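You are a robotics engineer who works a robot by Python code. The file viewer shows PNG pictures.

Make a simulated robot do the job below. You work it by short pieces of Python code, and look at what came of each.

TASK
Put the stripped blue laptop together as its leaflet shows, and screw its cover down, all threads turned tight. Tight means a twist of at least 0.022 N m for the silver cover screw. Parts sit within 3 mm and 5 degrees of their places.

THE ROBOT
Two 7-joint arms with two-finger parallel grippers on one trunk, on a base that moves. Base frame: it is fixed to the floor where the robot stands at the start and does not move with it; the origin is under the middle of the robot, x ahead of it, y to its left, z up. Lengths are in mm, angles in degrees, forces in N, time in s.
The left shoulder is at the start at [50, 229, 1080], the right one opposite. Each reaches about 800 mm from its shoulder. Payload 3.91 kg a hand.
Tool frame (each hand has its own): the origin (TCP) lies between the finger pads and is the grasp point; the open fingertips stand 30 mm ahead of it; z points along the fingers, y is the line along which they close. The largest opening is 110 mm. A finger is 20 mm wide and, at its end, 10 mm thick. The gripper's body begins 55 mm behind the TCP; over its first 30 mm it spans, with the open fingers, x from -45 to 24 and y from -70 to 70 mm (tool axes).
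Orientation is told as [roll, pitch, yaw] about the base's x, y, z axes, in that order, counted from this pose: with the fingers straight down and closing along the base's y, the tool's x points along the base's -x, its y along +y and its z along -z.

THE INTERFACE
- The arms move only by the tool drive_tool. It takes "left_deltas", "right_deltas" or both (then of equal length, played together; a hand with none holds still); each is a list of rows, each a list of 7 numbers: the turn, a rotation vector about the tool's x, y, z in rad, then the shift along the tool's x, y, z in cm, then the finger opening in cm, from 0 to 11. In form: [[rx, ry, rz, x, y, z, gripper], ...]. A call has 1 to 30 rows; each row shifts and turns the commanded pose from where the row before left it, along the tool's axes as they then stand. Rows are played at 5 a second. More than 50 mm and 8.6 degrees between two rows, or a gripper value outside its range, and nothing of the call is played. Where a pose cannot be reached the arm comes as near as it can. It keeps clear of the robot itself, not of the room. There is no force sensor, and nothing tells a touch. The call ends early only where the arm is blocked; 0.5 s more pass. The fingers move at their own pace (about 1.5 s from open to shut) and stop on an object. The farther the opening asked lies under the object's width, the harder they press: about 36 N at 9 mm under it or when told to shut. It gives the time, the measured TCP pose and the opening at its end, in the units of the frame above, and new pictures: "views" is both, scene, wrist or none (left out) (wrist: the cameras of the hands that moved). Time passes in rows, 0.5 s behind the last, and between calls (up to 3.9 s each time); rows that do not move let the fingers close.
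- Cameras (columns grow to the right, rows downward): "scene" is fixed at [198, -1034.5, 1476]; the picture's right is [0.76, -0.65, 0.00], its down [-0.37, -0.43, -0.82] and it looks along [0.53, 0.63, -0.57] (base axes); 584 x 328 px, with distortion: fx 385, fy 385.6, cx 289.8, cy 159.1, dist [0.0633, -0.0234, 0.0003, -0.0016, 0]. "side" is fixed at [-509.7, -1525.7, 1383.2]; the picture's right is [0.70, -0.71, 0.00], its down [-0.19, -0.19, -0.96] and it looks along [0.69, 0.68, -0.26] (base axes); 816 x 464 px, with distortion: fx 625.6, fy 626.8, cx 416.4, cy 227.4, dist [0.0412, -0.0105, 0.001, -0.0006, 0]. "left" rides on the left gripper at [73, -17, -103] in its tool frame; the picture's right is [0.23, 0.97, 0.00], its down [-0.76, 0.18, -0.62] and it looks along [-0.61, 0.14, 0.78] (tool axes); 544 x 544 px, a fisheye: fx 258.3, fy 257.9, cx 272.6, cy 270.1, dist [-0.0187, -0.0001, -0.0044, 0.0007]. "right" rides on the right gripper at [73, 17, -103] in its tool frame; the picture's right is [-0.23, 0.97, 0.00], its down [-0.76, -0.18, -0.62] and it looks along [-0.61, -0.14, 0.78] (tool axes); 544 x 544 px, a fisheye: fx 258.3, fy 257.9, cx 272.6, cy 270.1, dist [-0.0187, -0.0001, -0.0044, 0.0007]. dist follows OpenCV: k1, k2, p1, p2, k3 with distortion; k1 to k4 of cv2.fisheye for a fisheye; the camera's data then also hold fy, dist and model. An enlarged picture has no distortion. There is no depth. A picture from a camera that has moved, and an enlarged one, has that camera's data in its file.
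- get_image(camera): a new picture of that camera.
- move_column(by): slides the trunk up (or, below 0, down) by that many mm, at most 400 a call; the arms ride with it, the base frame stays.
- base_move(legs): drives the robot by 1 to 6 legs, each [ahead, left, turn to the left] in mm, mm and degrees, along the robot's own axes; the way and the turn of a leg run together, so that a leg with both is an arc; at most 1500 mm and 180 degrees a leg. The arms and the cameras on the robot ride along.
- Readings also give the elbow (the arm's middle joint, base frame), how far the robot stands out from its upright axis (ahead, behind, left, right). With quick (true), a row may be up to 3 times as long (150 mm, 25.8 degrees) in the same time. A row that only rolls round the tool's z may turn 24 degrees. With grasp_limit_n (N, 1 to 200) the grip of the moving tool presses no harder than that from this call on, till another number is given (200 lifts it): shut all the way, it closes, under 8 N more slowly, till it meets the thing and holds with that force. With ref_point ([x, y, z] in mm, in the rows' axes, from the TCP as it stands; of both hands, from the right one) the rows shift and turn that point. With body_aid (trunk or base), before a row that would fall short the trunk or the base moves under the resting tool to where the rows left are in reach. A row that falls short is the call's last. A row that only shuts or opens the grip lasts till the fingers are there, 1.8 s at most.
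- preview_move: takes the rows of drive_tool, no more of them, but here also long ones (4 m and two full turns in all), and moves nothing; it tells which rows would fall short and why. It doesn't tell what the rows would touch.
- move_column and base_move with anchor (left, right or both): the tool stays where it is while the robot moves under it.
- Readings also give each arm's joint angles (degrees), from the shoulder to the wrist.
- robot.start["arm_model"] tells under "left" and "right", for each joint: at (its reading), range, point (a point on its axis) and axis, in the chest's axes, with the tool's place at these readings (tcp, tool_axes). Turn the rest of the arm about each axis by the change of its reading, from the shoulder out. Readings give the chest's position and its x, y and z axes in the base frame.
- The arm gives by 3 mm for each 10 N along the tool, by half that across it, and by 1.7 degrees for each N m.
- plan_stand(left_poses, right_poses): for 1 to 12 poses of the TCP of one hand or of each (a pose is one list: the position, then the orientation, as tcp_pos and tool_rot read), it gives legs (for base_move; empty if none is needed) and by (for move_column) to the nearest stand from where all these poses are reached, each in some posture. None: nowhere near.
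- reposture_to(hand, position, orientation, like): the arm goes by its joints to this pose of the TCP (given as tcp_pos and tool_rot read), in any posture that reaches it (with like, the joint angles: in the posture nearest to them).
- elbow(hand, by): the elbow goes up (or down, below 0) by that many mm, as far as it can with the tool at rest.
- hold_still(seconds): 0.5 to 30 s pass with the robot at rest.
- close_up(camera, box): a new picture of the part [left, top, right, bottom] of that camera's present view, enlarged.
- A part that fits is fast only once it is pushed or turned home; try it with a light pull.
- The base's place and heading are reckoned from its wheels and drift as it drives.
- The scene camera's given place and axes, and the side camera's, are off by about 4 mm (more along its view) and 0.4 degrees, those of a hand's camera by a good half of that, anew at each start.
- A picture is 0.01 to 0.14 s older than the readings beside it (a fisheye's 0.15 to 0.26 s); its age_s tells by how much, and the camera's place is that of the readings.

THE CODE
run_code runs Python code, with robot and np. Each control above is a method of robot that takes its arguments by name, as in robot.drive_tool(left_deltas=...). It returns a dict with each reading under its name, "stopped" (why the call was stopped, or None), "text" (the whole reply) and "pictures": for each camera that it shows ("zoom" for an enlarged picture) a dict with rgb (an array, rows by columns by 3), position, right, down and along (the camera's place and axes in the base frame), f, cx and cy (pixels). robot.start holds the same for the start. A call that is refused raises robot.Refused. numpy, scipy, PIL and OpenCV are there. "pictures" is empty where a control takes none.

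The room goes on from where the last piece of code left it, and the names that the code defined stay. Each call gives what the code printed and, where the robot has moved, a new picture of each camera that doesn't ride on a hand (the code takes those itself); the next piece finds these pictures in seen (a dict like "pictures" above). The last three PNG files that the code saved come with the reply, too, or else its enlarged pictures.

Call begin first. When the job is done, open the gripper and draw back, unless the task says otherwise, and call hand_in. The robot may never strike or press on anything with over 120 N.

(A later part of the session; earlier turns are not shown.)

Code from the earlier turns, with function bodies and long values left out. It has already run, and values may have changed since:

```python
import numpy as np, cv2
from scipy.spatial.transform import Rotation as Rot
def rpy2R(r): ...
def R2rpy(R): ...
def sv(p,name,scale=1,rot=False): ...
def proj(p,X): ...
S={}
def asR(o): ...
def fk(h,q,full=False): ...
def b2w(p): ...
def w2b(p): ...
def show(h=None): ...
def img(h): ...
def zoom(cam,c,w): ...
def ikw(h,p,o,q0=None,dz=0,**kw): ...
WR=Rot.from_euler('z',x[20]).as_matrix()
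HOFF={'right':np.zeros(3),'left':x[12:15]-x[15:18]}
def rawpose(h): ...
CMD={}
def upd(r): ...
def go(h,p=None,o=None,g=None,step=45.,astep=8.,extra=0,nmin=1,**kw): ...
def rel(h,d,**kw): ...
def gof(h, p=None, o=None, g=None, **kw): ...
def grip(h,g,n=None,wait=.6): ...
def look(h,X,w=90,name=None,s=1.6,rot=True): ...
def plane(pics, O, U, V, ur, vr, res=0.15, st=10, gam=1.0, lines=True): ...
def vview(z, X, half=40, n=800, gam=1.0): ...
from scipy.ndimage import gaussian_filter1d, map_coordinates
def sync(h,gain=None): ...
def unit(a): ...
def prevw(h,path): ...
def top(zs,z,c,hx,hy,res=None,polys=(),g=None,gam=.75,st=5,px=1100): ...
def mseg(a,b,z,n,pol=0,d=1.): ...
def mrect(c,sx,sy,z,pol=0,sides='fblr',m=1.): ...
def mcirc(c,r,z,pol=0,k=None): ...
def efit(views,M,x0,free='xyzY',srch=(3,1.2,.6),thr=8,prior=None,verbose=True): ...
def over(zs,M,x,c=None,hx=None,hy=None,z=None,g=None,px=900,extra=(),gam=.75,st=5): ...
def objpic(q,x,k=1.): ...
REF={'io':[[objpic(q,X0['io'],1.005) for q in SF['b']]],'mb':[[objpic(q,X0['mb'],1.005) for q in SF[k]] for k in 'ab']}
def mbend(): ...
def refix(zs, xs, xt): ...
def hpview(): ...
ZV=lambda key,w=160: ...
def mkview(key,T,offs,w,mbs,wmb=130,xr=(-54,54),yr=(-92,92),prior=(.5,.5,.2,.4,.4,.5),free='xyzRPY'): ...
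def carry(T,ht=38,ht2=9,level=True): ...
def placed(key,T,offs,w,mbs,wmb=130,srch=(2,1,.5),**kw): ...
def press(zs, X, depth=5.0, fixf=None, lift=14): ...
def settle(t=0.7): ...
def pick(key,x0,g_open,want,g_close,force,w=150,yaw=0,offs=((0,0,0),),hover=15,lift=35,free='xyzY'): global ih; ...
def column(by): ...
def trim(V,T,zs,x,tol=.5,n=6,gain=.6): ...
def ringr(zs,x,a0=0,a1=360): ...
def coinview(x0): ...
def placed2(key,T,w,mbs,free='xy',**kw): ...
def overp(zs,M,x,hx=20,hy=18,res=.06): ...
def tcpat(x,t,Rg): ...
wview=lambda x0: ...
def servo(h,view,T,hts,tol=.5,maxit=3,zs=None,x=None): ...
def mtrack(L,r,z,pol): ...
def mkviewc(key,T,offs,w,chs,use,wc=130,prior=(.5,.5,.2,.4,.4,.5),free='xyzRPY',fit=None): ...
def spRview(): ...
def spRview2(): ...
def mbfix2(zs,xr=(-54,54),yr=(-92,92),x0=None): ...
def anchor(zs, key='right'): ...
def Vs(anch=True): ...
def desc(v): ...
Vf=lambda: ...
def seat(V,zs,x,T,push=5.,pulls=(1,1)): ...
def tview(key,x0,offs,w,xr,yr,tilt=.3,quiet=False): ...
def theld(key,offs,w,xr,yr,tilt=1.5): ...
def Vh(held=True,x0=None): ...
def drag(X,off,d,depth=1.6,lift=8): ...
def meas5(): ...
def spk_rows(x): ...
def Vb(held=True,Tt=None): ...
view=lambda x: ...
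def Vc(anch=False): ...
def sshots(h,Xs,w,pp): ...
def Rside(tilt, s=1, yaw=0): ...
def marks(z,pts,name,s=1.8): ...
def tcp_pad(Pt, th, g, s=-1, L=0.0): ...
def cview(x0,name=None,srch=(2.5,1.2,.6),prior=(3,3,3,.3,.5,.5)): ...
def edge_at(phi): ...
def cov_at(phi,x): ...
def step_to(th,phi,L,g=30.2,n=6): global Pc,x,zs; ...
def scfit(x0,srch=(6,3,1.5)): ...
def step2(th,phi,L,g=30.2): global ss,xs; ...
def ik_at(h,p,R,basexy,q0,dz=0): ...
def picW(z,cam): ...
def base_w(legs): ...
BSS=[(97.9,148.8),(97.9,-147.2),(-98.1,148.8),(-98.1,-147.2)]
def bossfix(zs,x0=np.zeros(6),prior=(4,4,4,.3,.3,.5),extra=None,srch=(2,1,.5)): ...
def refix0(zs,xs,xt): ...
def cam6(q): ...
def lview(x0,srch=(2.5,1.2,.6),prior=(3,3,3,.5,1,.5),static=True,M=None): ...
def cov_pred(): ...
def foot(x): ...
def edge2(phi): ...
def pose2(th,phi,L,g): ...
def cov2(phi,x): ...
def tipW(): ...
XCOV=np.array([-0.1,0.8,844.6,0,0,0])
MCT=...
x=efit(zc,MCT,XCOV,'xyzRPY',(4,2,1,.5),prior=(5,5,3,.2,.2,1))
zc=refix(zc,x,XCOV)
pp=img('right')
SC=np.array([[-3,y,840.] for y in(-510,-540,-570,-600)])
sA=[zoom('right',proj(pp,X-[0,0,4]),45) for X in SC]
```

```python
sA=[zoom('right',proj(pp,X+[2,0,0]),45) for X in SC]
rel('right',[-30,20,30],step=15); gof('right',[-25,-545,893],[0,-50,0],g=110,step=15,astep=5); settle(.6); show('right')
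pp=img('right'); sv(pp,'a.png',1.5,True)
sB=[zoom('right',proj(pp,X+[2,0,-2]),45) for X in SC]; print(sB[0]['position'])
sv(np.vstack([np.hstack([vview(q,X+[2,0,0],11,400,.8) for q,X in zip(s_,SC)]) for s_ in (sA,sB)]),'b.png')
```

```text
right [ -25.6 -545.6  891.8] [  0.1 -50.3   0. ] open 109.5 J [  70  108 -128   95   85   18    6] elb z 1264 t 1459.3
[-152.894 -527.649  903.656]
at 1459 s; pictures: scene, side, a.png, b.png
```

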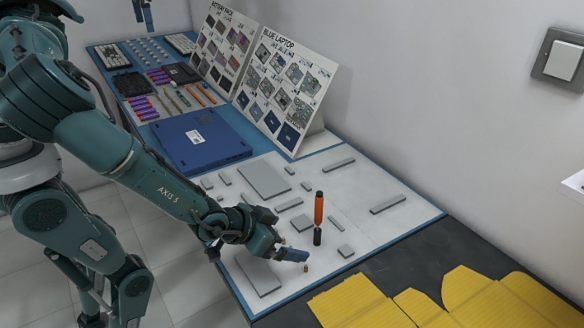

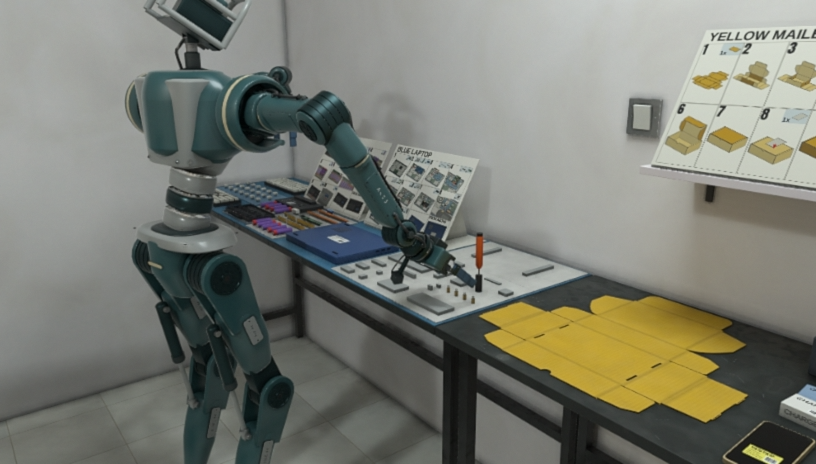

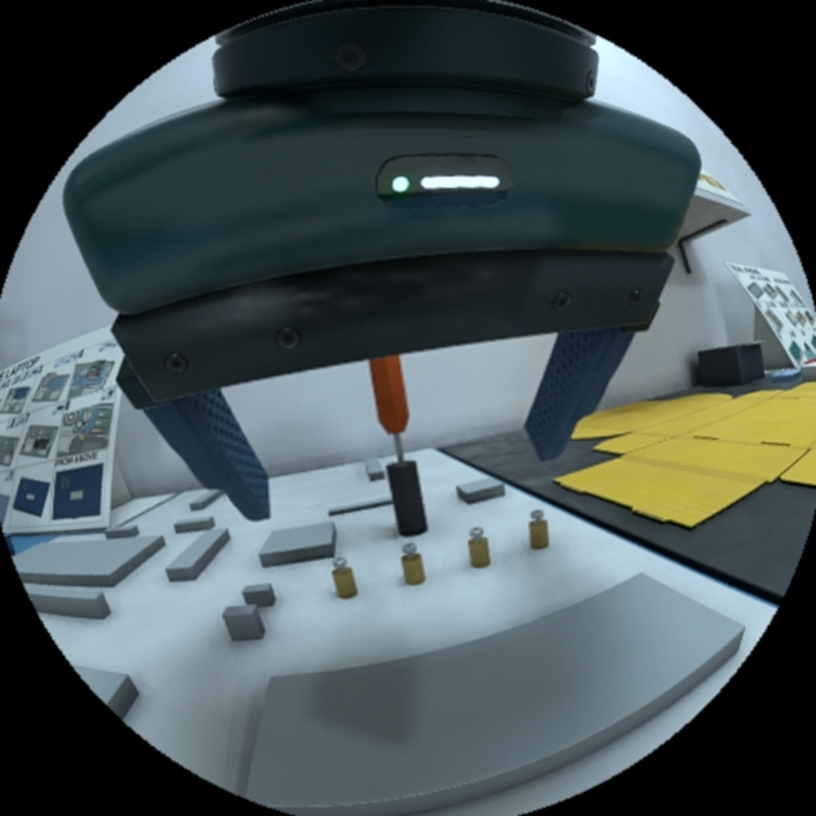

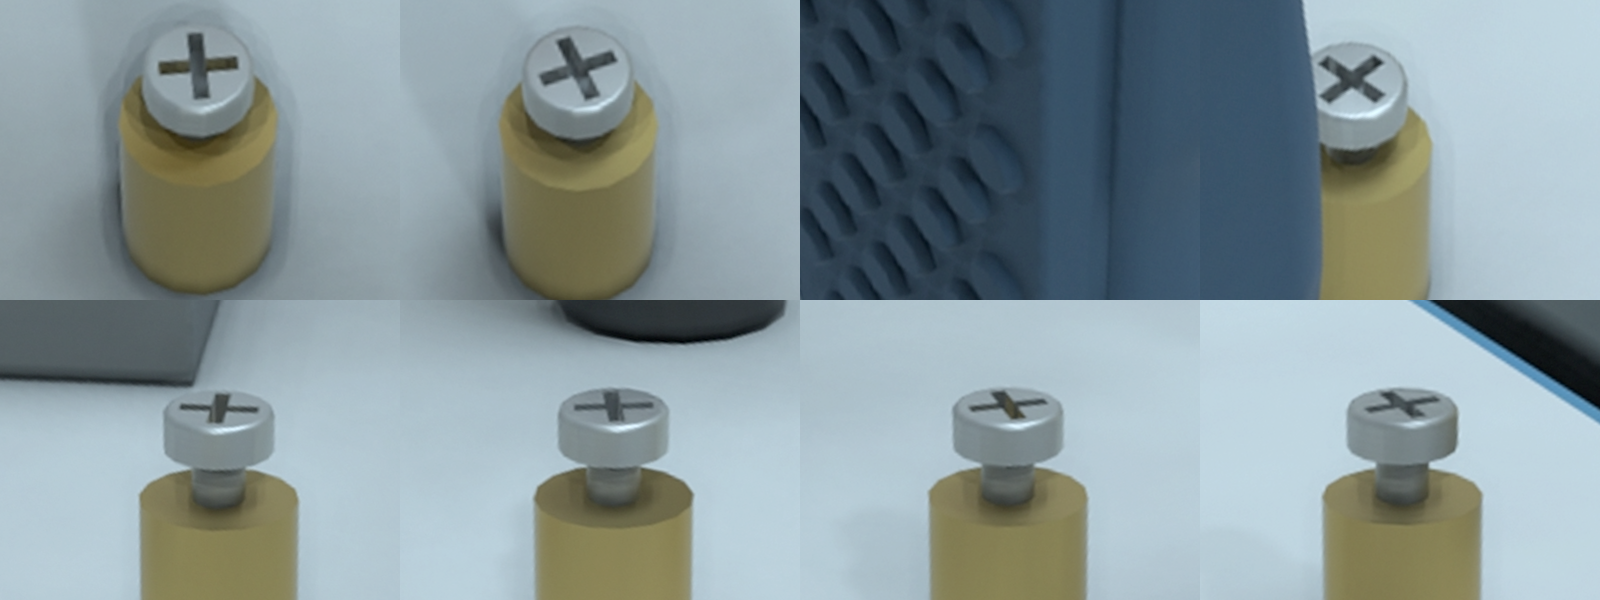

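```python
def mcross(w=.8,a=.75,b=2.05,L=2.2):
    rows=[]
    for k in range(4):
        c,s=np.cos(k*np.pi/2),np.sin(k*np.pi/2); Rz=np.array([[c,-s],[s,c]])
        for sg in(-1,1):
            M=mseg((a,sg*w/2),(b,sg*w/2),0,(0,sg),1,.25); M[:,:2]=M[:,:2]@Rz.T; M[:,3:5]=M[:,3:5]@Rz.T; rows.append(M)
        M=mseg((L,-.05),(L,.05),0,(1,0),1,.25); M[:,:2]=M[:,:2]@Rz.T; M[:,3:5]=M[:,3:5]@Rz.T; rows.append(M)
    return np.vstack(rows)
def vray(q,X,half,n,u,v):
    X=np.array(X,float); a=unit(X-q['position']); U=unit(np.cross(a,[0,0,1.])); V=np.cross(U,a); r=2*half/n
    return q['position'],unit(X+U*(u-n/2)*r+V*(n*.375-v)*r-q['position'])
def tri2(rs):
    A=sum(np.eye(3)-np.outer(d,d) for o,d in rs); b=sum((np.eye(3)-np.outer(d,d))@o for o,d in rs); P=np.linalg.solve(A,b)
    return P,[np.linalg.norm(np.cross(P-o,d)) for o,d in rs]
for i,(a,b) in {0:((198,66),(219,108)),1:((178,68),(213,107)),3:((151,78),(203,106))}.items():
    print(tri2([vray(sA[i],SC[i]+[2,0,0],11,400,*a),vray(sB[i],SC[i]+[2,0,0],11,400,*b)]))
zd_=[zoom('right',proj(pp,[63,-551,zz]),70) for zz in(840,880)]
sv(plane(zd_,[63,0,0],[0,-1,0],[0,0,1],(525,575),(818,915),.1,5,.7,False),'a.png')
sv(plane(sB,[-1.5,0,0],[0,-1,0],[0,0,1],(502,548),(820,848),.045,2,.8,False),'b.png')
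```

```text
(array([   4.34 , -510.406,  840.374]), [np.float64(0.05589914037513701), np.float64(0.055899140375173295)])
(array([   4.474, -541.048,  840.28 ]), [np.float64(0.1420328986494477), np.float64(0.14203289864971663)])
(array([   4.743, -602.523,  840.096]), [np.float64(0.40925915215185543), np.float64(0.40925915215199266)])
at 1459 s; pictures: a.png, b.png
```

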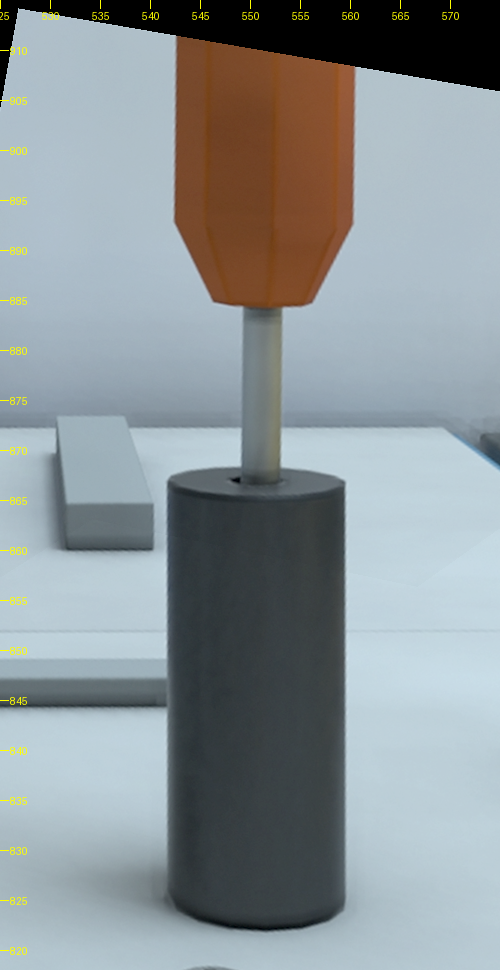

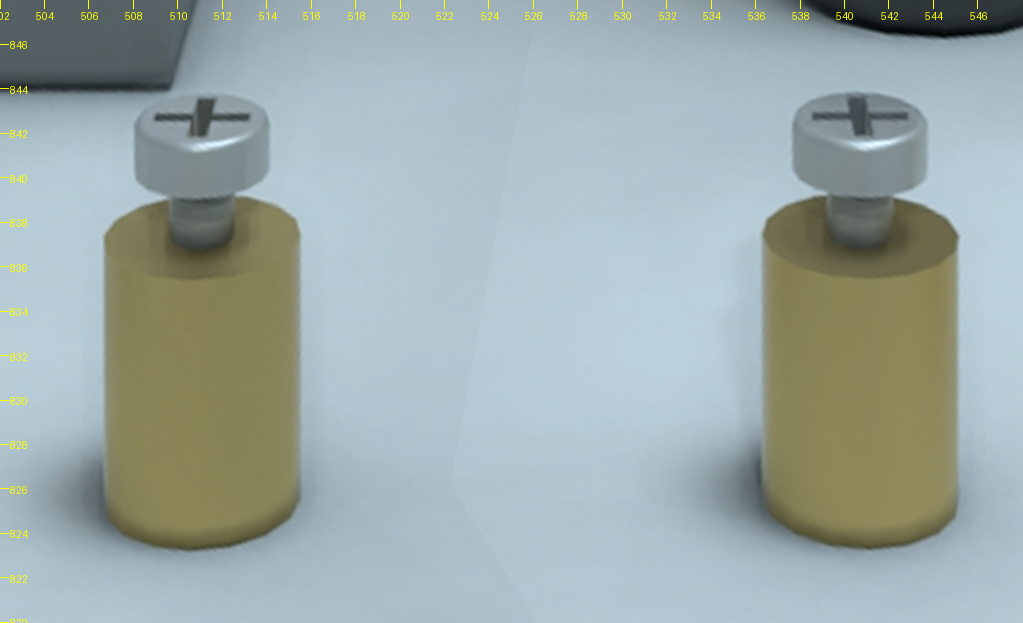

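```python
SC=np.array([[4.45,y,840.3] for y in(-510.4,-541.1,-571.8,-602.5)])
gof('right',[-25,-545,950],step=15); settle(.5)
pp=img('right'); dA=[zoom('right',proj(pp,[63,-551,zz]),80) for zz in(850,900,950)]
sv(plane(dA,[63,0,0],[0,-1,0],[0,0,1],(525,575),(818,985),.16,5,.7,False),'a.png')
go('right',[-55,-500,960],[0,0,0],step=15,astep=4); settle(.5); show('right')
```

```text
right [ -55.  -500.5  959.4] [ 0.   0.1 -0.1] open 109.5 J [-48 145 -50 103  41  29 100] elb z 1404 t 1467.6
at 1468 s; pictures: scene, side, a.png
```

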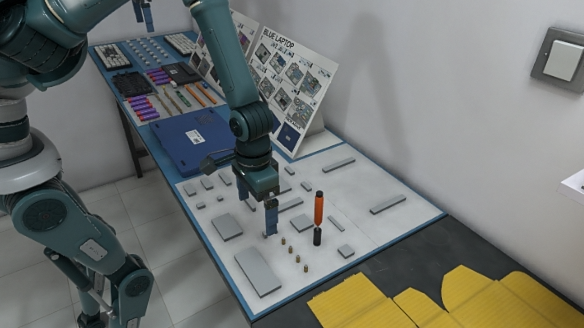

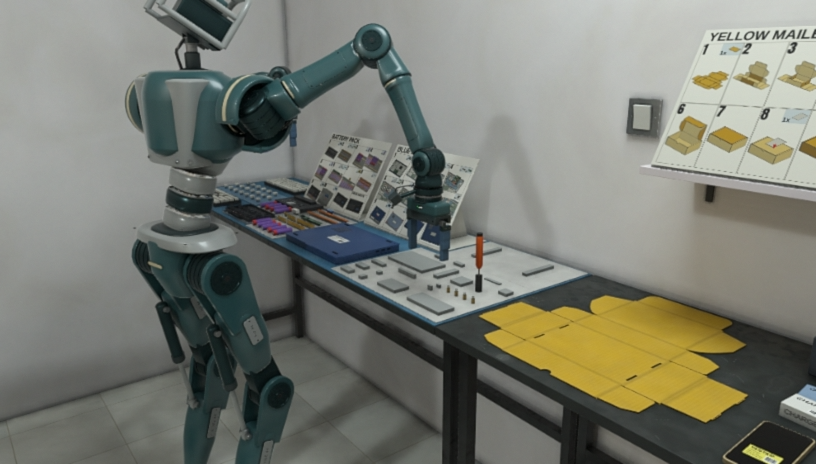

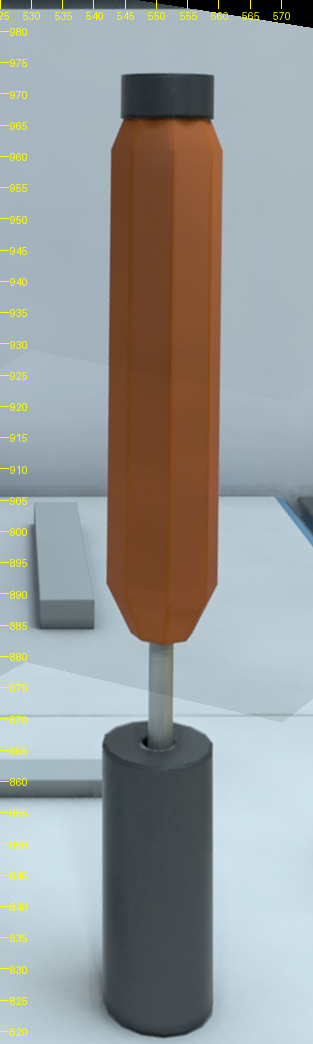

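```python
prevw('right',[((-70,-450,1010),(0,0,0)),((-40,-300,1060),(0,0,0))])
go('right',[-70,-450,1010],step=25); go('right',[-40,-300,1060],step=30); settle(.5); show('right')
```

```text
right hand would fall short: row 2, 3 (row 2: joint 2, 7 at its end (1 is at the shoulder); short by 11.0 mm and 0.0 degrees; another posture of the arm reaches the last pose; with body_aid the robot looks for a place from which the rows are in reach)
NOTE: None ['right hand out of reach, approached as far as the arm can: row 3 (row 3: joint 2, 7 at its end (1 is at the shoulder); short by 11.0 mm and 1.0 degrees)']
right [ -55.9 -383.2 1031.9] [ 0.5 -0.   0.1] open 109.5 J [-17 146 -39 123 -30  24 173] elb z 1487 t 1470.8
Traceback (most recent call last):
  File "code204", line 2, in <module>
    go('right',[-70,-450,1010],step=25); go('right',[-40,-300,1060],step=30); settle(.5); show('right')
                                         ~~^^^^^^^^^^^^^^^^^^^^^^^^^^^^^^^^^
Short: right hand out of reach, approached as far as the arm can: row 3 (row 3: joint 2, 7 at its end (1 is at the shoulder); short by 11.0 mm and 1.0 degrees)
at 1471 s; pictures: scene, side
```

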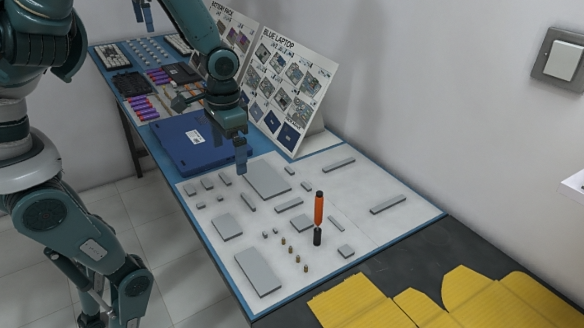

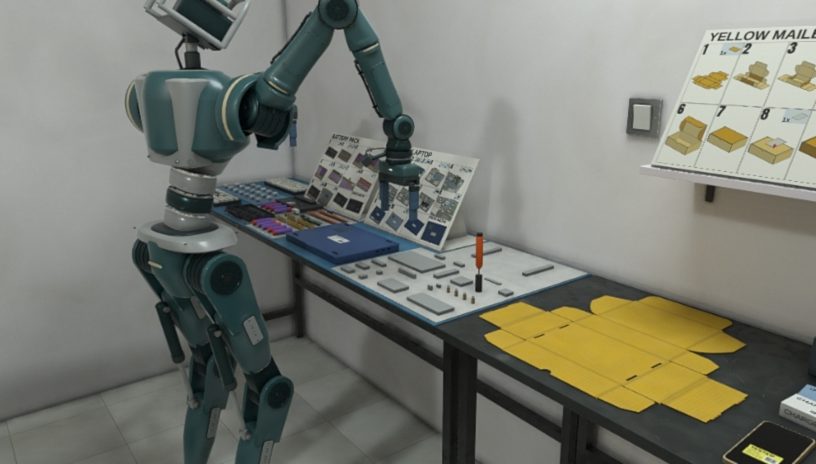

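```python
def fkw(h,q):
    p,R=fk(h,q); cp=np.array(S['chest position']);cR=np.array(S['chest axes']).T; return b2w(cR@p+cp),WR.T@cR@R
qa=np.array(S['right_joint angles'],float)
for tgt in ([-20,-330,1060],[-60,-380,1040],[-100,-400,1060]):
    qb,e,el=ikw('right',np.array(tgt,float),[0,0,0],q0=[60,80,-85,110,80,-75,50]); print(np.round(qb),e)
    print([np.round(fkw('right',qa+(qb-qa)*t)[0]).astype(int).tolist() for t in np.linspace(0,1,7)])
```

```text
[ 67.  96. -69. 122.  91. -87.  40.] 0.003213867318266364
[[-56, -384, 1031], [21, -383, 1064], [66, -420, 1100], [70, -457, 1103], [51, -454, 1075], [21, -403, 1051], [-20, -330, 1060]]
[ 67. 108. -77. 125.  91. -79.  31.] 3.754734101062794e-05
[[-56, -384, 1031], [12, -390, 1066], [48, -433, 1103], [44, -479, 1109], [16, -489, 1081], [-20, -450, 1047], [-60, -380, 1040]]
[ 76. 118. -81. 129.  93. -83.  25.] 4.862339816747208e-05
[[-56, -384, 1031], [12, -394, 1077], [43, -444, 1125], [27, -497, 1137], [-13, -512, 1109], [-57, -473, 1071], [-100, -400, 1060]]
at 1471 s; pictures: none, as the robot has not moved
```

```python
def repost(h,p,o,like):
    R=WR@asR(o); upd(robot.reposture_to(hand=h,position=[float(v) for v in w2b(p)-HOFF[h]],orientation=[float(v) for v in R2rpy(R)],like=[float(v) for v in like])); settle(.8); sync(h,1); show(h)
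repost('right',[-40,-380,1070],[0,0,0],[67,104,-72,122,91,-83,33])
q0=S['right_joint angles']
for p_,o_ in [((55,-440,1010),(0,0,-60)),((60,-450,960),(0,-20,-85)),((63,-551,1010),(0,0,-22)),((63,-551,928),(0,0,-22))]:
    R_=Rot.from_euler('z',o_[2],degrees=True).as_matrix()@rpy2R([0,o_[1],0]); q0,e,el=ikw('right',np.array(p_,float),R_,q0=q0); print(np.round(q0),round(e,1))
```

```text
right [ -40.3 -380.1 1070.3] [ 0.1  0.  -0.1] open 109.5 J [ 61 106 -64 121  96 -84  30] elb z 1288 t 1475.5
[ 46.  91. -55.  93.  90. -81.  76.] 0.0
[ 42.  84. -58.  97.  65. -83. 115.] 0.0
[ 43.  89. -51.  71.  92. -82.  17.] 0.0
[ 37.  84. -57.  65.  94. -71.  15.] 0.0
at 1475 s; pictures: scene, side
```

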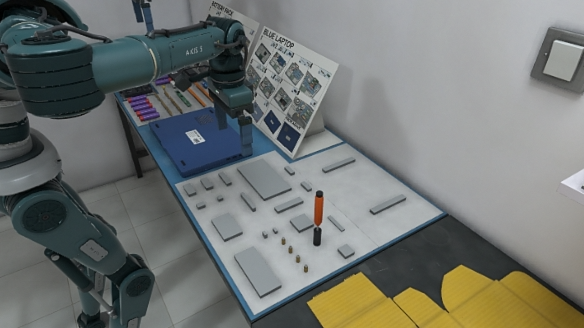

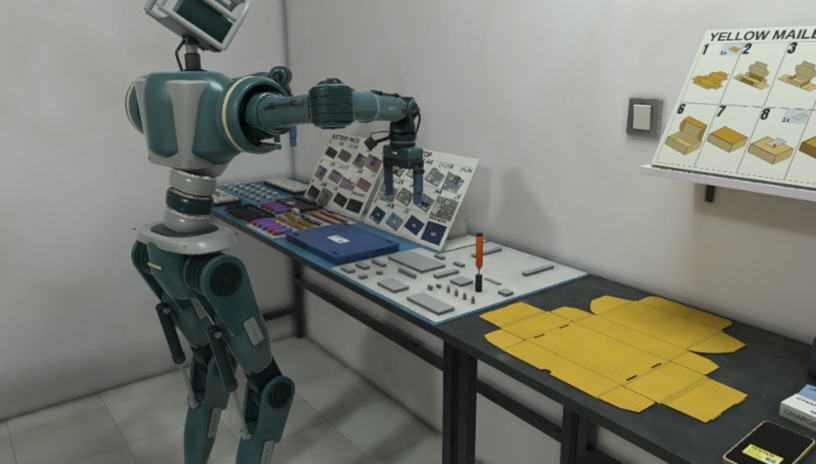

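```python
def Ryp(yaw,pitch): return Rot.from_euler('z',yaw,degrees=True).as_matrix()@rpy2R([0,pitch,0])
go('right',[40,-420,1030],Ryp(-50,-10),step=25); gof('right',[62,-465,955],Ryp(-85,-22),step=20); settle(.6); show('right')
pp=img('right'); dB=[zoom('right',proj(pp,[63,-551,zz]),80) for zz in(850,900,945)]
def silh(pics,P0,D,ts,r,win=2.2,thr=15):
    # mid points of the two outlines of a rod along P0+t*D; returns (t, offset, width) and the sideways direction
    o=pics[0]['position']; D=unit(np.array(D,float)); U=unit(np.cross(np.array(P0)-o,D)); out=[]
    for t in ts:
        s_=plane(pics,np.array(P0)+t*D,U,D,(-r-win,r+win),(-.8,.8),.04,0).astype(float).mean(0)
        d=np.linalg.norm(gaussian_filter1d(s_,3,axis=0,order=1),axis=1)/.04; u=-r-win+np.arange(len(d))*.04
        l=np.where(u<-r+min(win,r-.3))[0]; rr=np.where(u>r-min(win,r-.3))[0]
        a=l[d[l].argmax()]; b=rr[d[rr].argmax()]
        if min(d[a],d[b])>thr: out.append((t,(u[a]+u[b])/2,u[b]-u[a]))
    return np.array(out),U
res_=[]
for pics in(dA,dB):
    o1,U=silh(pics,[63,-551,0],[0,0,1],np.arange(897,955,4),9,3); o2,_=silh(pics,[63,-551,0],[0,0,1],np.arange(871,879,2),2,2); o3,_=silh(pics,[63,-551,0],[0,0,1],np.arange(835,860,5),9,3)
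    print(np.round(U,2),np.round(o1[::3],2).tolist(),np.round(o2,2).tolist(),np.round(o3,2).tolist())
sv(plane(dB,[0,-551,0],[-1,0,0],[0,0,1],(-88,-38),(818,985),.16,5,.7,False),'a.png')
```

```text
right [  61.1 -466.5  955.3] [  0.2 -21.9 -85.1] open 109.5 J [ 50  84 -70  95  64 -80 115] elb z 1227 t 1481.2
[-0.11 -0.99  0.  ] [[897.0, -0.14, 17.64], [909.0, 0.0, 17.68], [921.0, 0.14, 17.72], [933.0, 0.26, 17.72], [945.0, 0.4, 17.76]] [[871.0, -0.36, 3.84], [873.0, -0.34, 3.88], [875.0, -0.34, 3.88], [877.0, -0.32, 3.92]] [[835.0, -0.88, 17.52], [840.0, -0.9, 17.56], [845.0, -0.9, 17.56], [850.0, -0.9, 17.56], [855.0, -0.9, 17.56]]
[-1.    0.03  0.  ] [[897.0, -1.52, 18.0], [909.0, -1.42, 17.88], [921.0, -1.26, 17.88], [933.0, -1.06, 17.88], [945.0, -0.9, 17.88]] [[871.0, -1.0, 5.68], [873.0, -1.74, 4.12], [875.0, -1.72, 4.08], [877.0, -1.74, 4.12]] [[835.0, -2.46, 17.88], [840.0, -2.48, 17.92], [845.0, -2.48, 17.92], [850.0, -2.48, 17.92], [855.0, -2.46, 17.96]]
at 1481 s; pictures: scene, side, a.png
```

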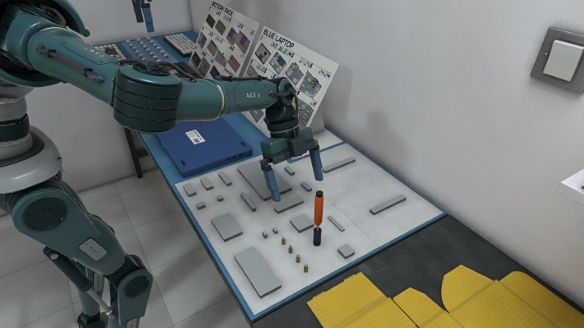

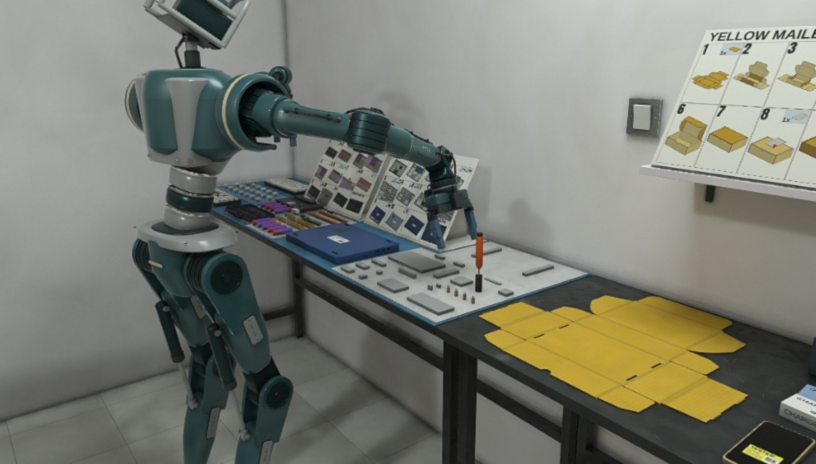

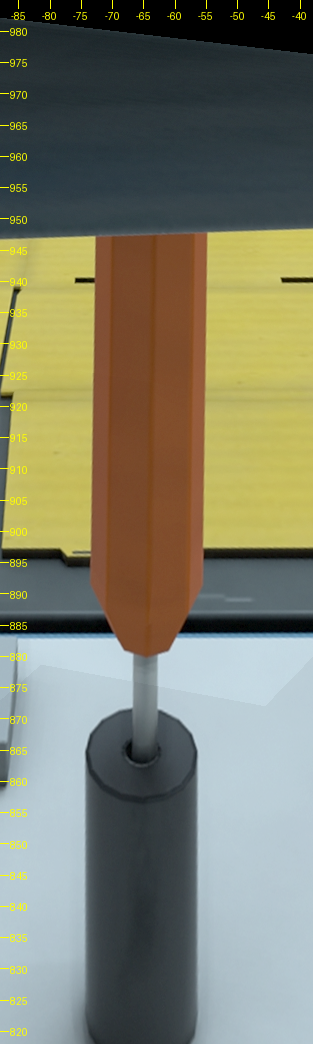

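```python
HOLD=np.array([65.5,-550.4,865.6])
go('right',[62,-470,1030],[0,0,-66.7],g=40,step=20); gof('right',[65.5,-550.4,1020],step=20); gof('right',[65.5,-550.4,960],step=10); gof('right',[65.5,-550.4,930],step=8); settle(.5); show('right')
def holdview():
    pp=img('right'); z_=zoom('right',proj(pp,HOLD),55)
    x=efit([z_],mcirc((0,0),8.85,0,0,40)[[i for i in range(40) if True]],np.r_[HOLD,0,0,0],'xy',(2,1,.5))
    p,R=z_['tcp']; print('holder in tool',np.round(R.T@(x[:3]-p),2)); return z_,x
z_,x=holdview()
sv(over([z_],mcirc((0,0),8.85,0,0,40),x,hx=22,hy=22),'a.png'); sv(img('right'),'b.png',1.4,True)
```

```text
right [  66.3 -549.7  929.9] [  0.1  -0.3 -66.6] open 40.5 J [ 46  84 -66  65  94 -70  60] elb z 1220 t 1493.7
fit [  65.04 -549.92  865.6     0.      0.      0.  ] n 32/40 inl 32 med 0.05
holder in tool [ 0.58 -1.02 63.62]
at 1494 s; pictures: scene, side, a.png, b.png
```

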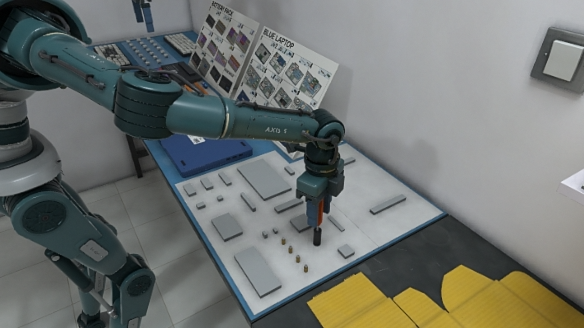

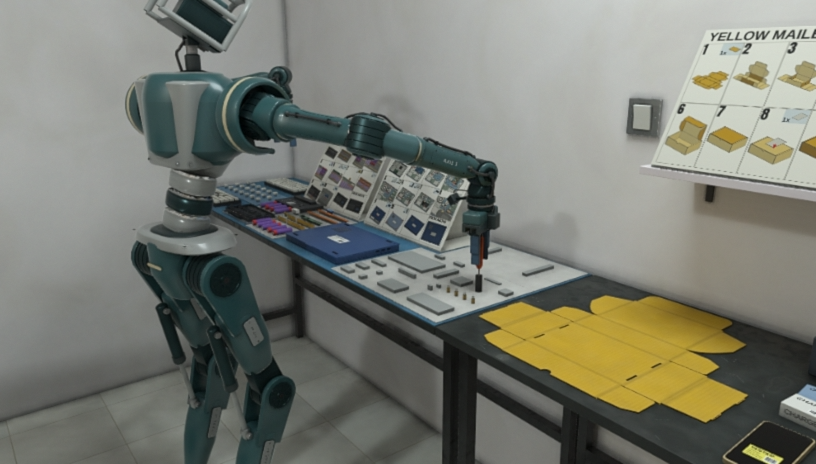

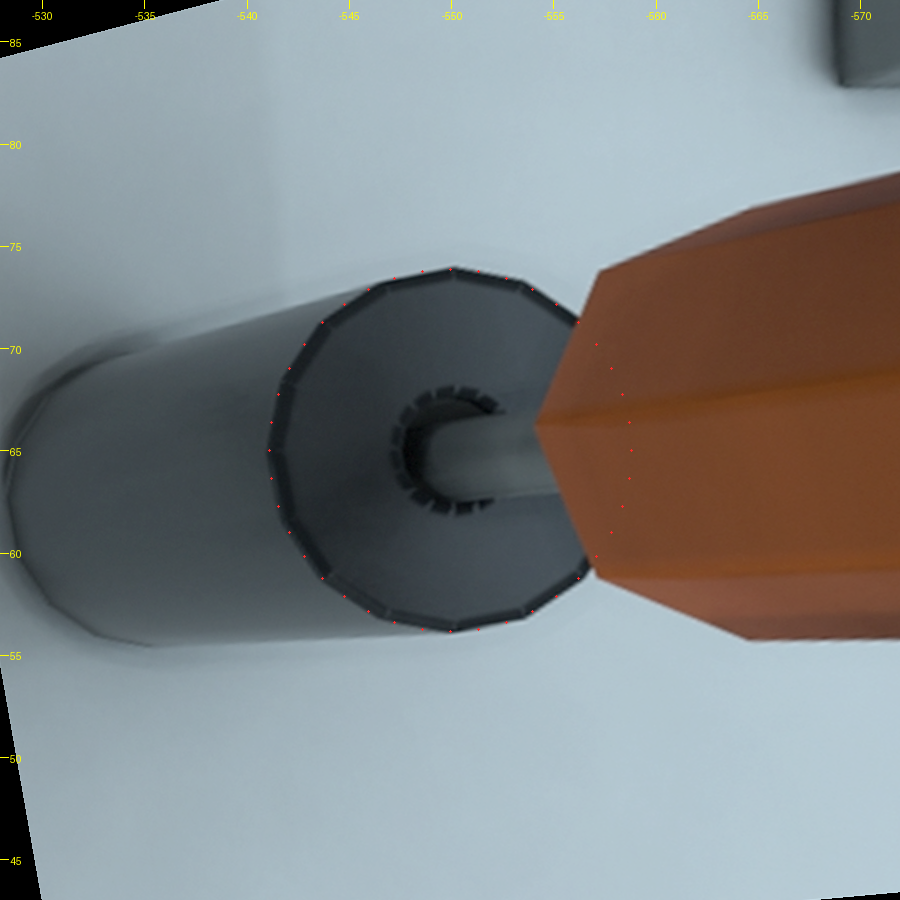

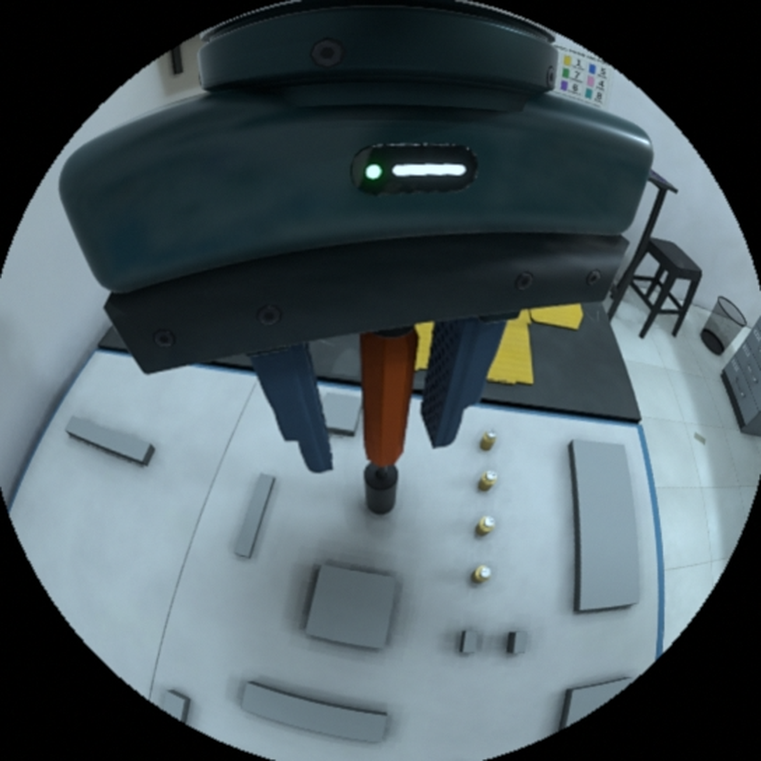

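```python
def holdview():
    pp=img('right'); z_=zoom('right',proj(pp,HOLD),55); p,R=z_['tcp']
    zz=.4*p[2]+.6*CMD['right'][0][2]; x0=np.r_[HOLD[:2],HOLD[2]+p[2]-zz,0,0,0]
    x=efit([z_],mcirc((0,0),8.85,0,0,40),x0,'xy',(2,1,.5),verbose=False)
    e=R.T@(x[:3]-[0,0,38]-p); print('tip in tool',np.round(e,2),'tcp z',round(p[2],1),np.round(R2rpy(R),2)); return z_,R@[e[0],e[1],0]
z_,d=holdview()
for i in range(5):
    if np.abs(d[:2]).max()<.4: break
    rel('right',np.r_[d[:2]*(.8 if i==0 else .55),0]); settle(.6); z_,d=holdview()
print(grip('right',0,15,wait=1.5)); PH=CMD['right'][0].copy(); RH=CMD['right'][1].copy()
z_,d=holdview(); sv(top([z_],865.6,HOLD,22,22,px=700),'a.png')
rel('right',[0,0,10],step=2.5); rel('right',[0,0,50],step=7); settle(.7); show('right')
pp=img('right'); p,R=pp['tcp']; t_=zoom('right',proj(pp,p+R@[0,0,98]),45); sv(t_,'b.png',1.6,True)
look('scene',p+R@[0,0,90],24,'c',1.6)
```

```text
tip in tool [  0.56  -1.06 102.09] tcp z 929.2 [ -0.02  -0.25 -66.75]
tip in tool [  0.37   0.4  102.1 ] tcp z 929.2 [ -0.08  -0.41 -66.69]
tip in tool [ -1.3    0.05 102.79] tcp z 930.9 [  0.07  -0.36 -66.8 ]
tip in tool [  0.26   0.43 102.29] tcp z 929.7 [  0.03  -0.18 -66.79]
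tip in tool [  0.2    0.41 102.25] tcp z 929.6 [  0.02  -0.18 -66.79]
16.2
tip in tool [  0.55  -0.43 102.51] tcp z 930.3 [ -0.12  -0.35 -66.7 ]
right [  63.4 -550.8  990. ] [ -0.2  -0.3 -66.7] open 16.2 J [ 50  88 -61  70  93 -79  61] elb z 1238 t 1505.2
at 1505 s; pictures: scene, side, a.png, b.png, c.png
```

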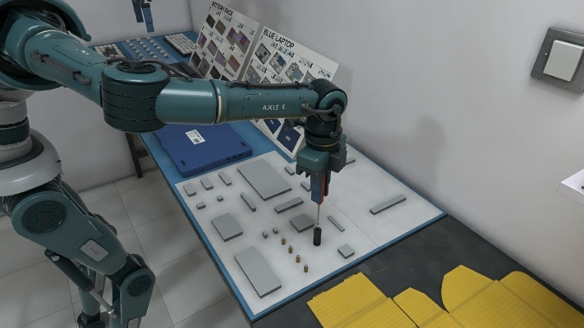

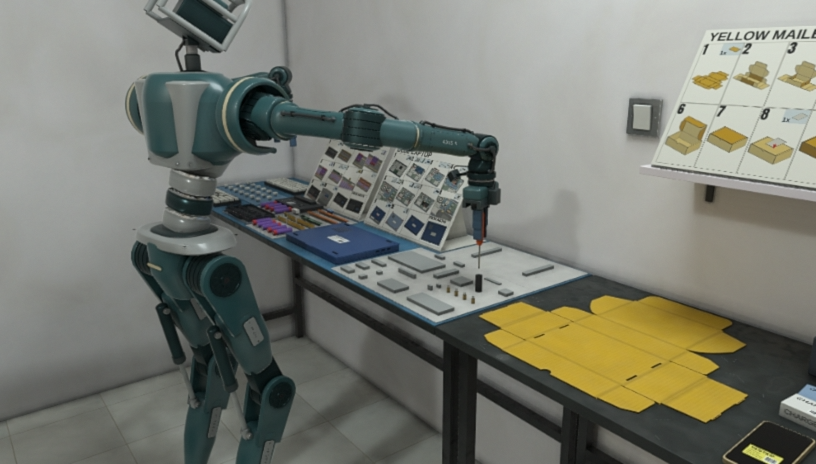

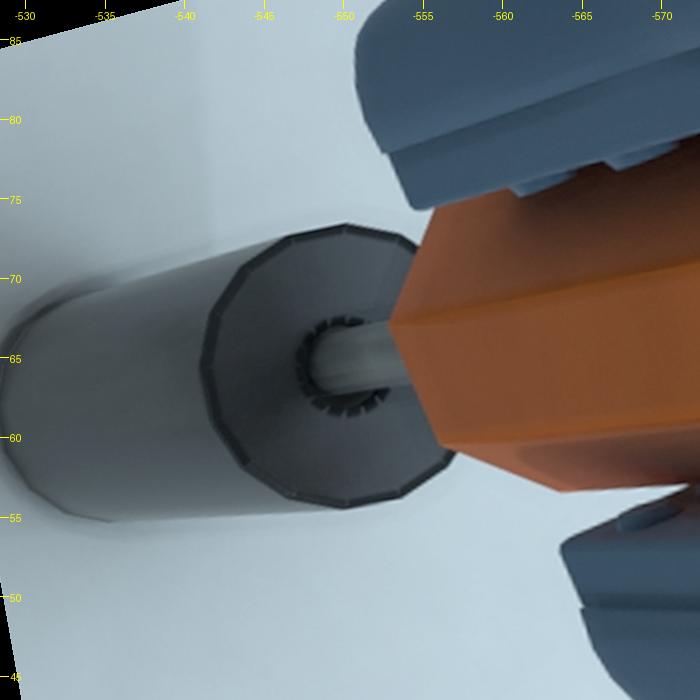

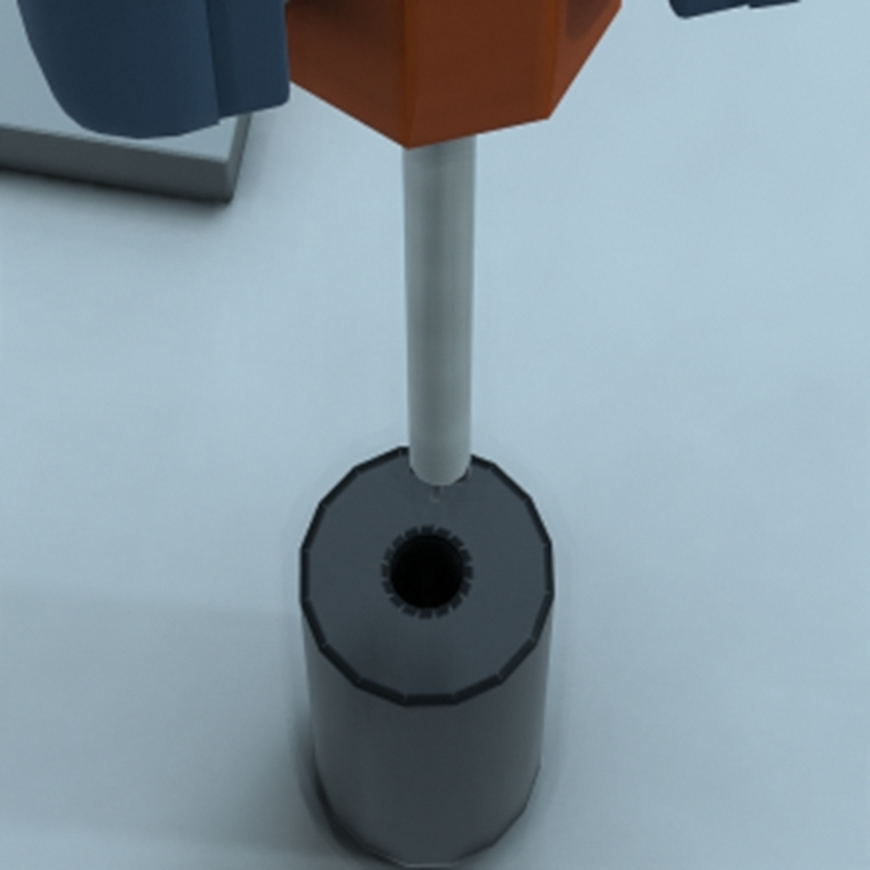

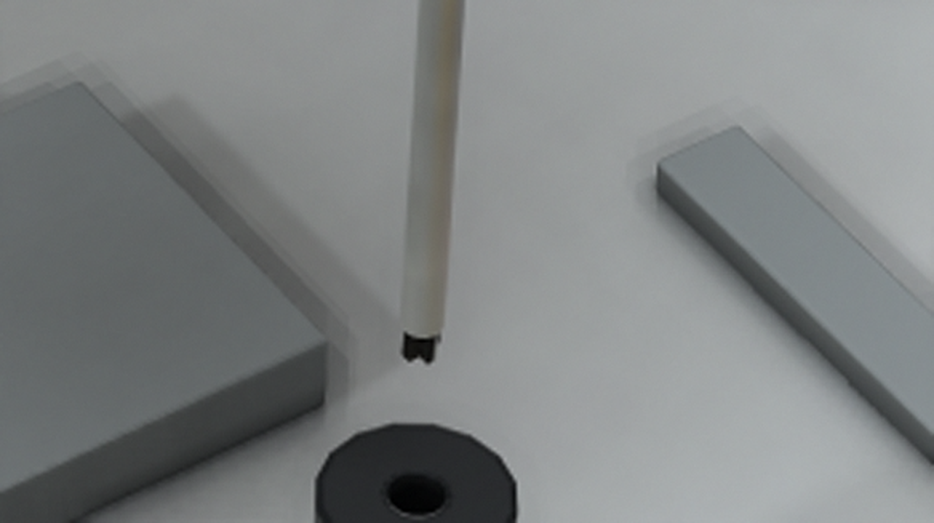

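```python
def lpose(X,yaw,dist=80,z=918,pitch=-65):
    d=np.array([np.cos(np.radians(yaw)),np.sin(np.radians(yaw)),0]); return np.r_[np.array(X[:2])-dist*d[:2],z],Ryp(yaw,pitch)
for nm,X,yaw in [('cal',(0,40),-75),('FL',(-98,149),-75),('BL',(98,149),-60),('FR',(-98,-147),-85),('BR',(98,-147),-65)]:
    p_,R_=lpose(X,yaw); q0=np.array(S['left_joint angles'],float)
    for t in np.linspace(.2,1,5):
        q0,e,el=ikw('left',CMD['left'][0]*(1-t)+p_*t,Ryp(yaw*t,-65*t),q0=q0)
    print(nm,np.round(p_),np.round(q0),round(e,1),np.round(b2w(el)))
p_,R_=lpose((0,40),-75); prevw('left',[((0,250,1060),Ryp(-35,-35)),(p_+[0,0,60],R_),(p_,R_)])
```

```text
cal [-21. 117. 918.] [  91.   25. -143.   94. -128.  -30. -157.] 0.0 [-183.  426. 1236.]
FL [-119.  226.  918.] [  90.   54. -143.  107. -160.  -32. -147.] 0.0 [-302.  522. 1231.]
BL [ 58. 218. 918.] [  86.   35. -134.   81. -141.  -31. -141.] 0.0 [-216.  461. 1214.]
FR [-105.  -67.  918.] [  72.   14. -118.  101. -143.   -2. -153.] 0.0 [-166.  364. 1143.]
BR [ 64. -74. 918.] [  72.    3. -113.   73. -138.   -4. -145.] 0.0 [-147.  307. 1142.]
left hand would fall short: row 3, 4 (row 3: joint 7 at its end (1 is at the shoulder); short by 30.0 mm and 9.0 degrees; another posture of the arm reaches the last pose; with body_aid the robot looks for a place from which the rows are in reach)
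at 1505 s; pictures: scene, side
```

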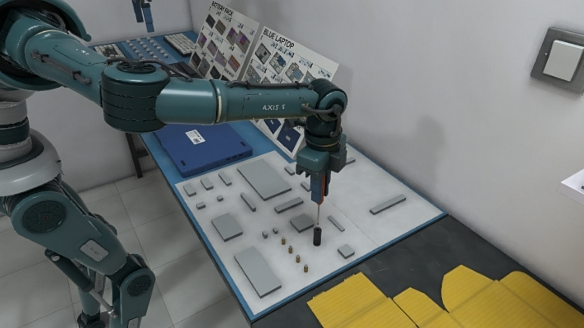

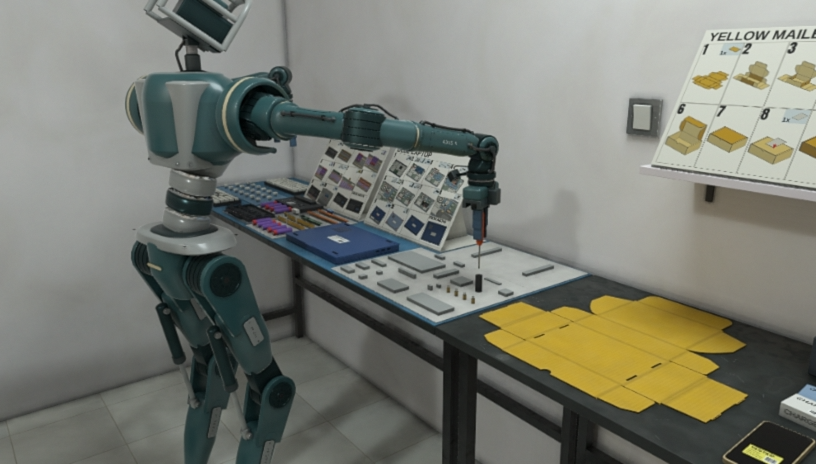

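```python
rel('right',[0,0,40],step=15)
prevw('left',[((40,220,1060),(-40,0,0)),((70,150,1000),(-80,0,0))]); prevw('right',[((0,-300,1100),(0,0,0)),((0,0,1130),(0,0,0)),((-5,120,1130),(0,0,0))])
```

```text
left hand would fall short: row 4 (row 4: joint 7 at its end (1 is at the shoulder); short by 7.0 mm and 3.0 degrees; another posture of the arm reaches the last pose; with body_aid the robot looks for a place from which the rows are in reach)
every row is in reach
at 1507 s; pictures: scene, side
```

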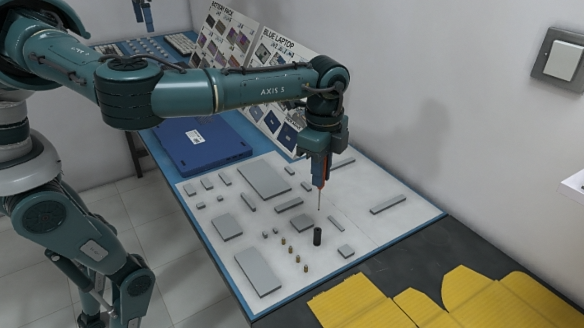

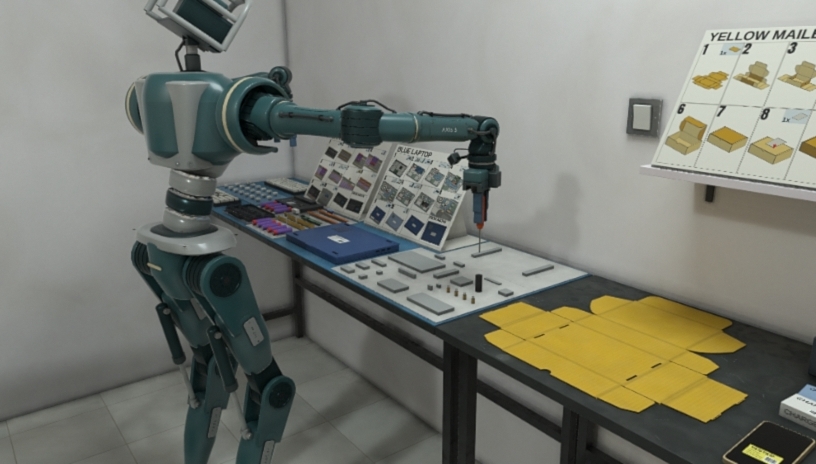

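```python
RL=Rside(10,1,-90); print(np.round(RL,2))
path=[((-21,300,1130),(0,0,90)),((-21,300,1130),(0,0,170)),((-50,240,1080),Rside(50,1,-90)),((-70,150,1010),RL)]
prevw('left',path)
q0=np.array(S['left_joint angles'],float)
for p_,o_ in path: q0,e,el=ikw('left',np.array(p_,float),o_,q0=q0); print(np.round(q0),round(e,1),np.round(b2w(el)))
for b in BSS:
    q1,e,el=ikw('left',np.array([b[0]-73,b[1]+65,932.]),RL,q0=q0); print(b,np.round(q1),round(e,1),np.round(b2w(el)))
```

```text
[[ 1.    0.    0.  ]
 [ 0.   -0.17 -0.98]
 [-0.    0.98 -0.17]]
every row is in reach
[ 94.  44. -82. 100. -85. 100. -46.] 0.0 [-248.  490. 1267.]
[103.  44. -93. 100. -80.  94.  33.] 0.0 [-254.  489. 1297.]
[ 82.  56. -84. 105. -60.  69.  30.] 0.0 [-304.  522. 1222.]
[ 57.  50. -85.  99. -25.  51. -12.] 0.0 [-307.  500. 1132.]
(97.9, 148.8) [ 58.  32. -87.  55. -19.  75. -25.] 0.0 [-239.  438. 1104.]
(97.9, -147.2) [ 56.   3. -90.  58. -24.  43. -17.] 0.0 [-182.  296. 1071.]
(-98.1, 148.8) [ 37.  63. -79. 102. -26.  57. -29.] 0.0 [-397.  522. 1121.]
(-98.1, -147.2) [ 40.  23. -92. 104. -58.  17.   5.] 0.0 [-272.  383. 1022.]
at 1507 s; pictures: scene, side
```

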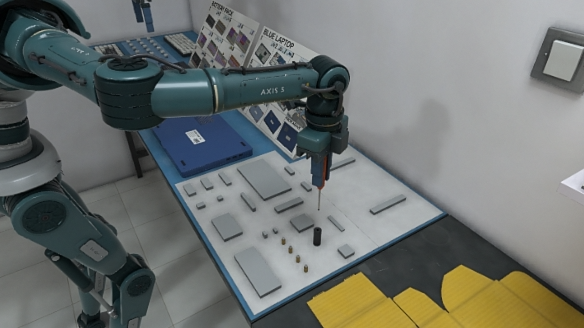

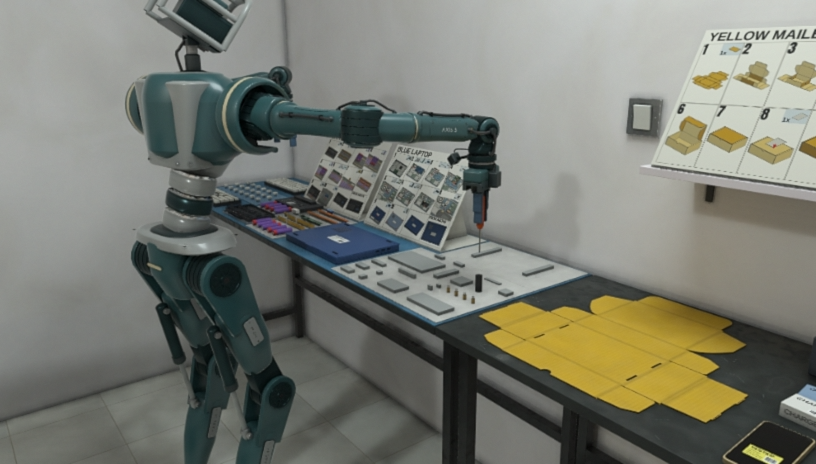

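```python
for p_,o_ in path[:-1]: go('left',p_,o_,g=0,step=35,astep=8)
gof('left',*path[-1],step=25,astep=6)
go('right',[0,-300,1100],[0,0,0],step=35); go('right',[0,20,1120],step=35); gof('right',[0,140,1120],step=15); settle(.6); show()
pl=img('left'); p,R=rawpose('right'); TB=p+R@[0,0,104]
z_=zoom('left',proj(pl,TB),50); sv(vview(z_,TB,10,1000,.6),'a.png'); sv(pl,'b.png',1.4,True); print(TB,z_['position'])
```

```text
left [ -69.   149.7 1010.7] [  80.     0.  -179.8] open 0.1 J [ 40  46 -61  99 -43  57   1] elb z 1078 t 1530.3
right [  -1.7  138.6 1118.8] [-0.1  0.   0.3] open 16.2 J [  90    8  -79   85   89 -101   90] elb z 1252 t 1530.3
[  -1.745  138.384 1014.8  ] [   2.747  252.905 1010.594]
at 1530 s; pictures: scene, side, a.png, b.png
```

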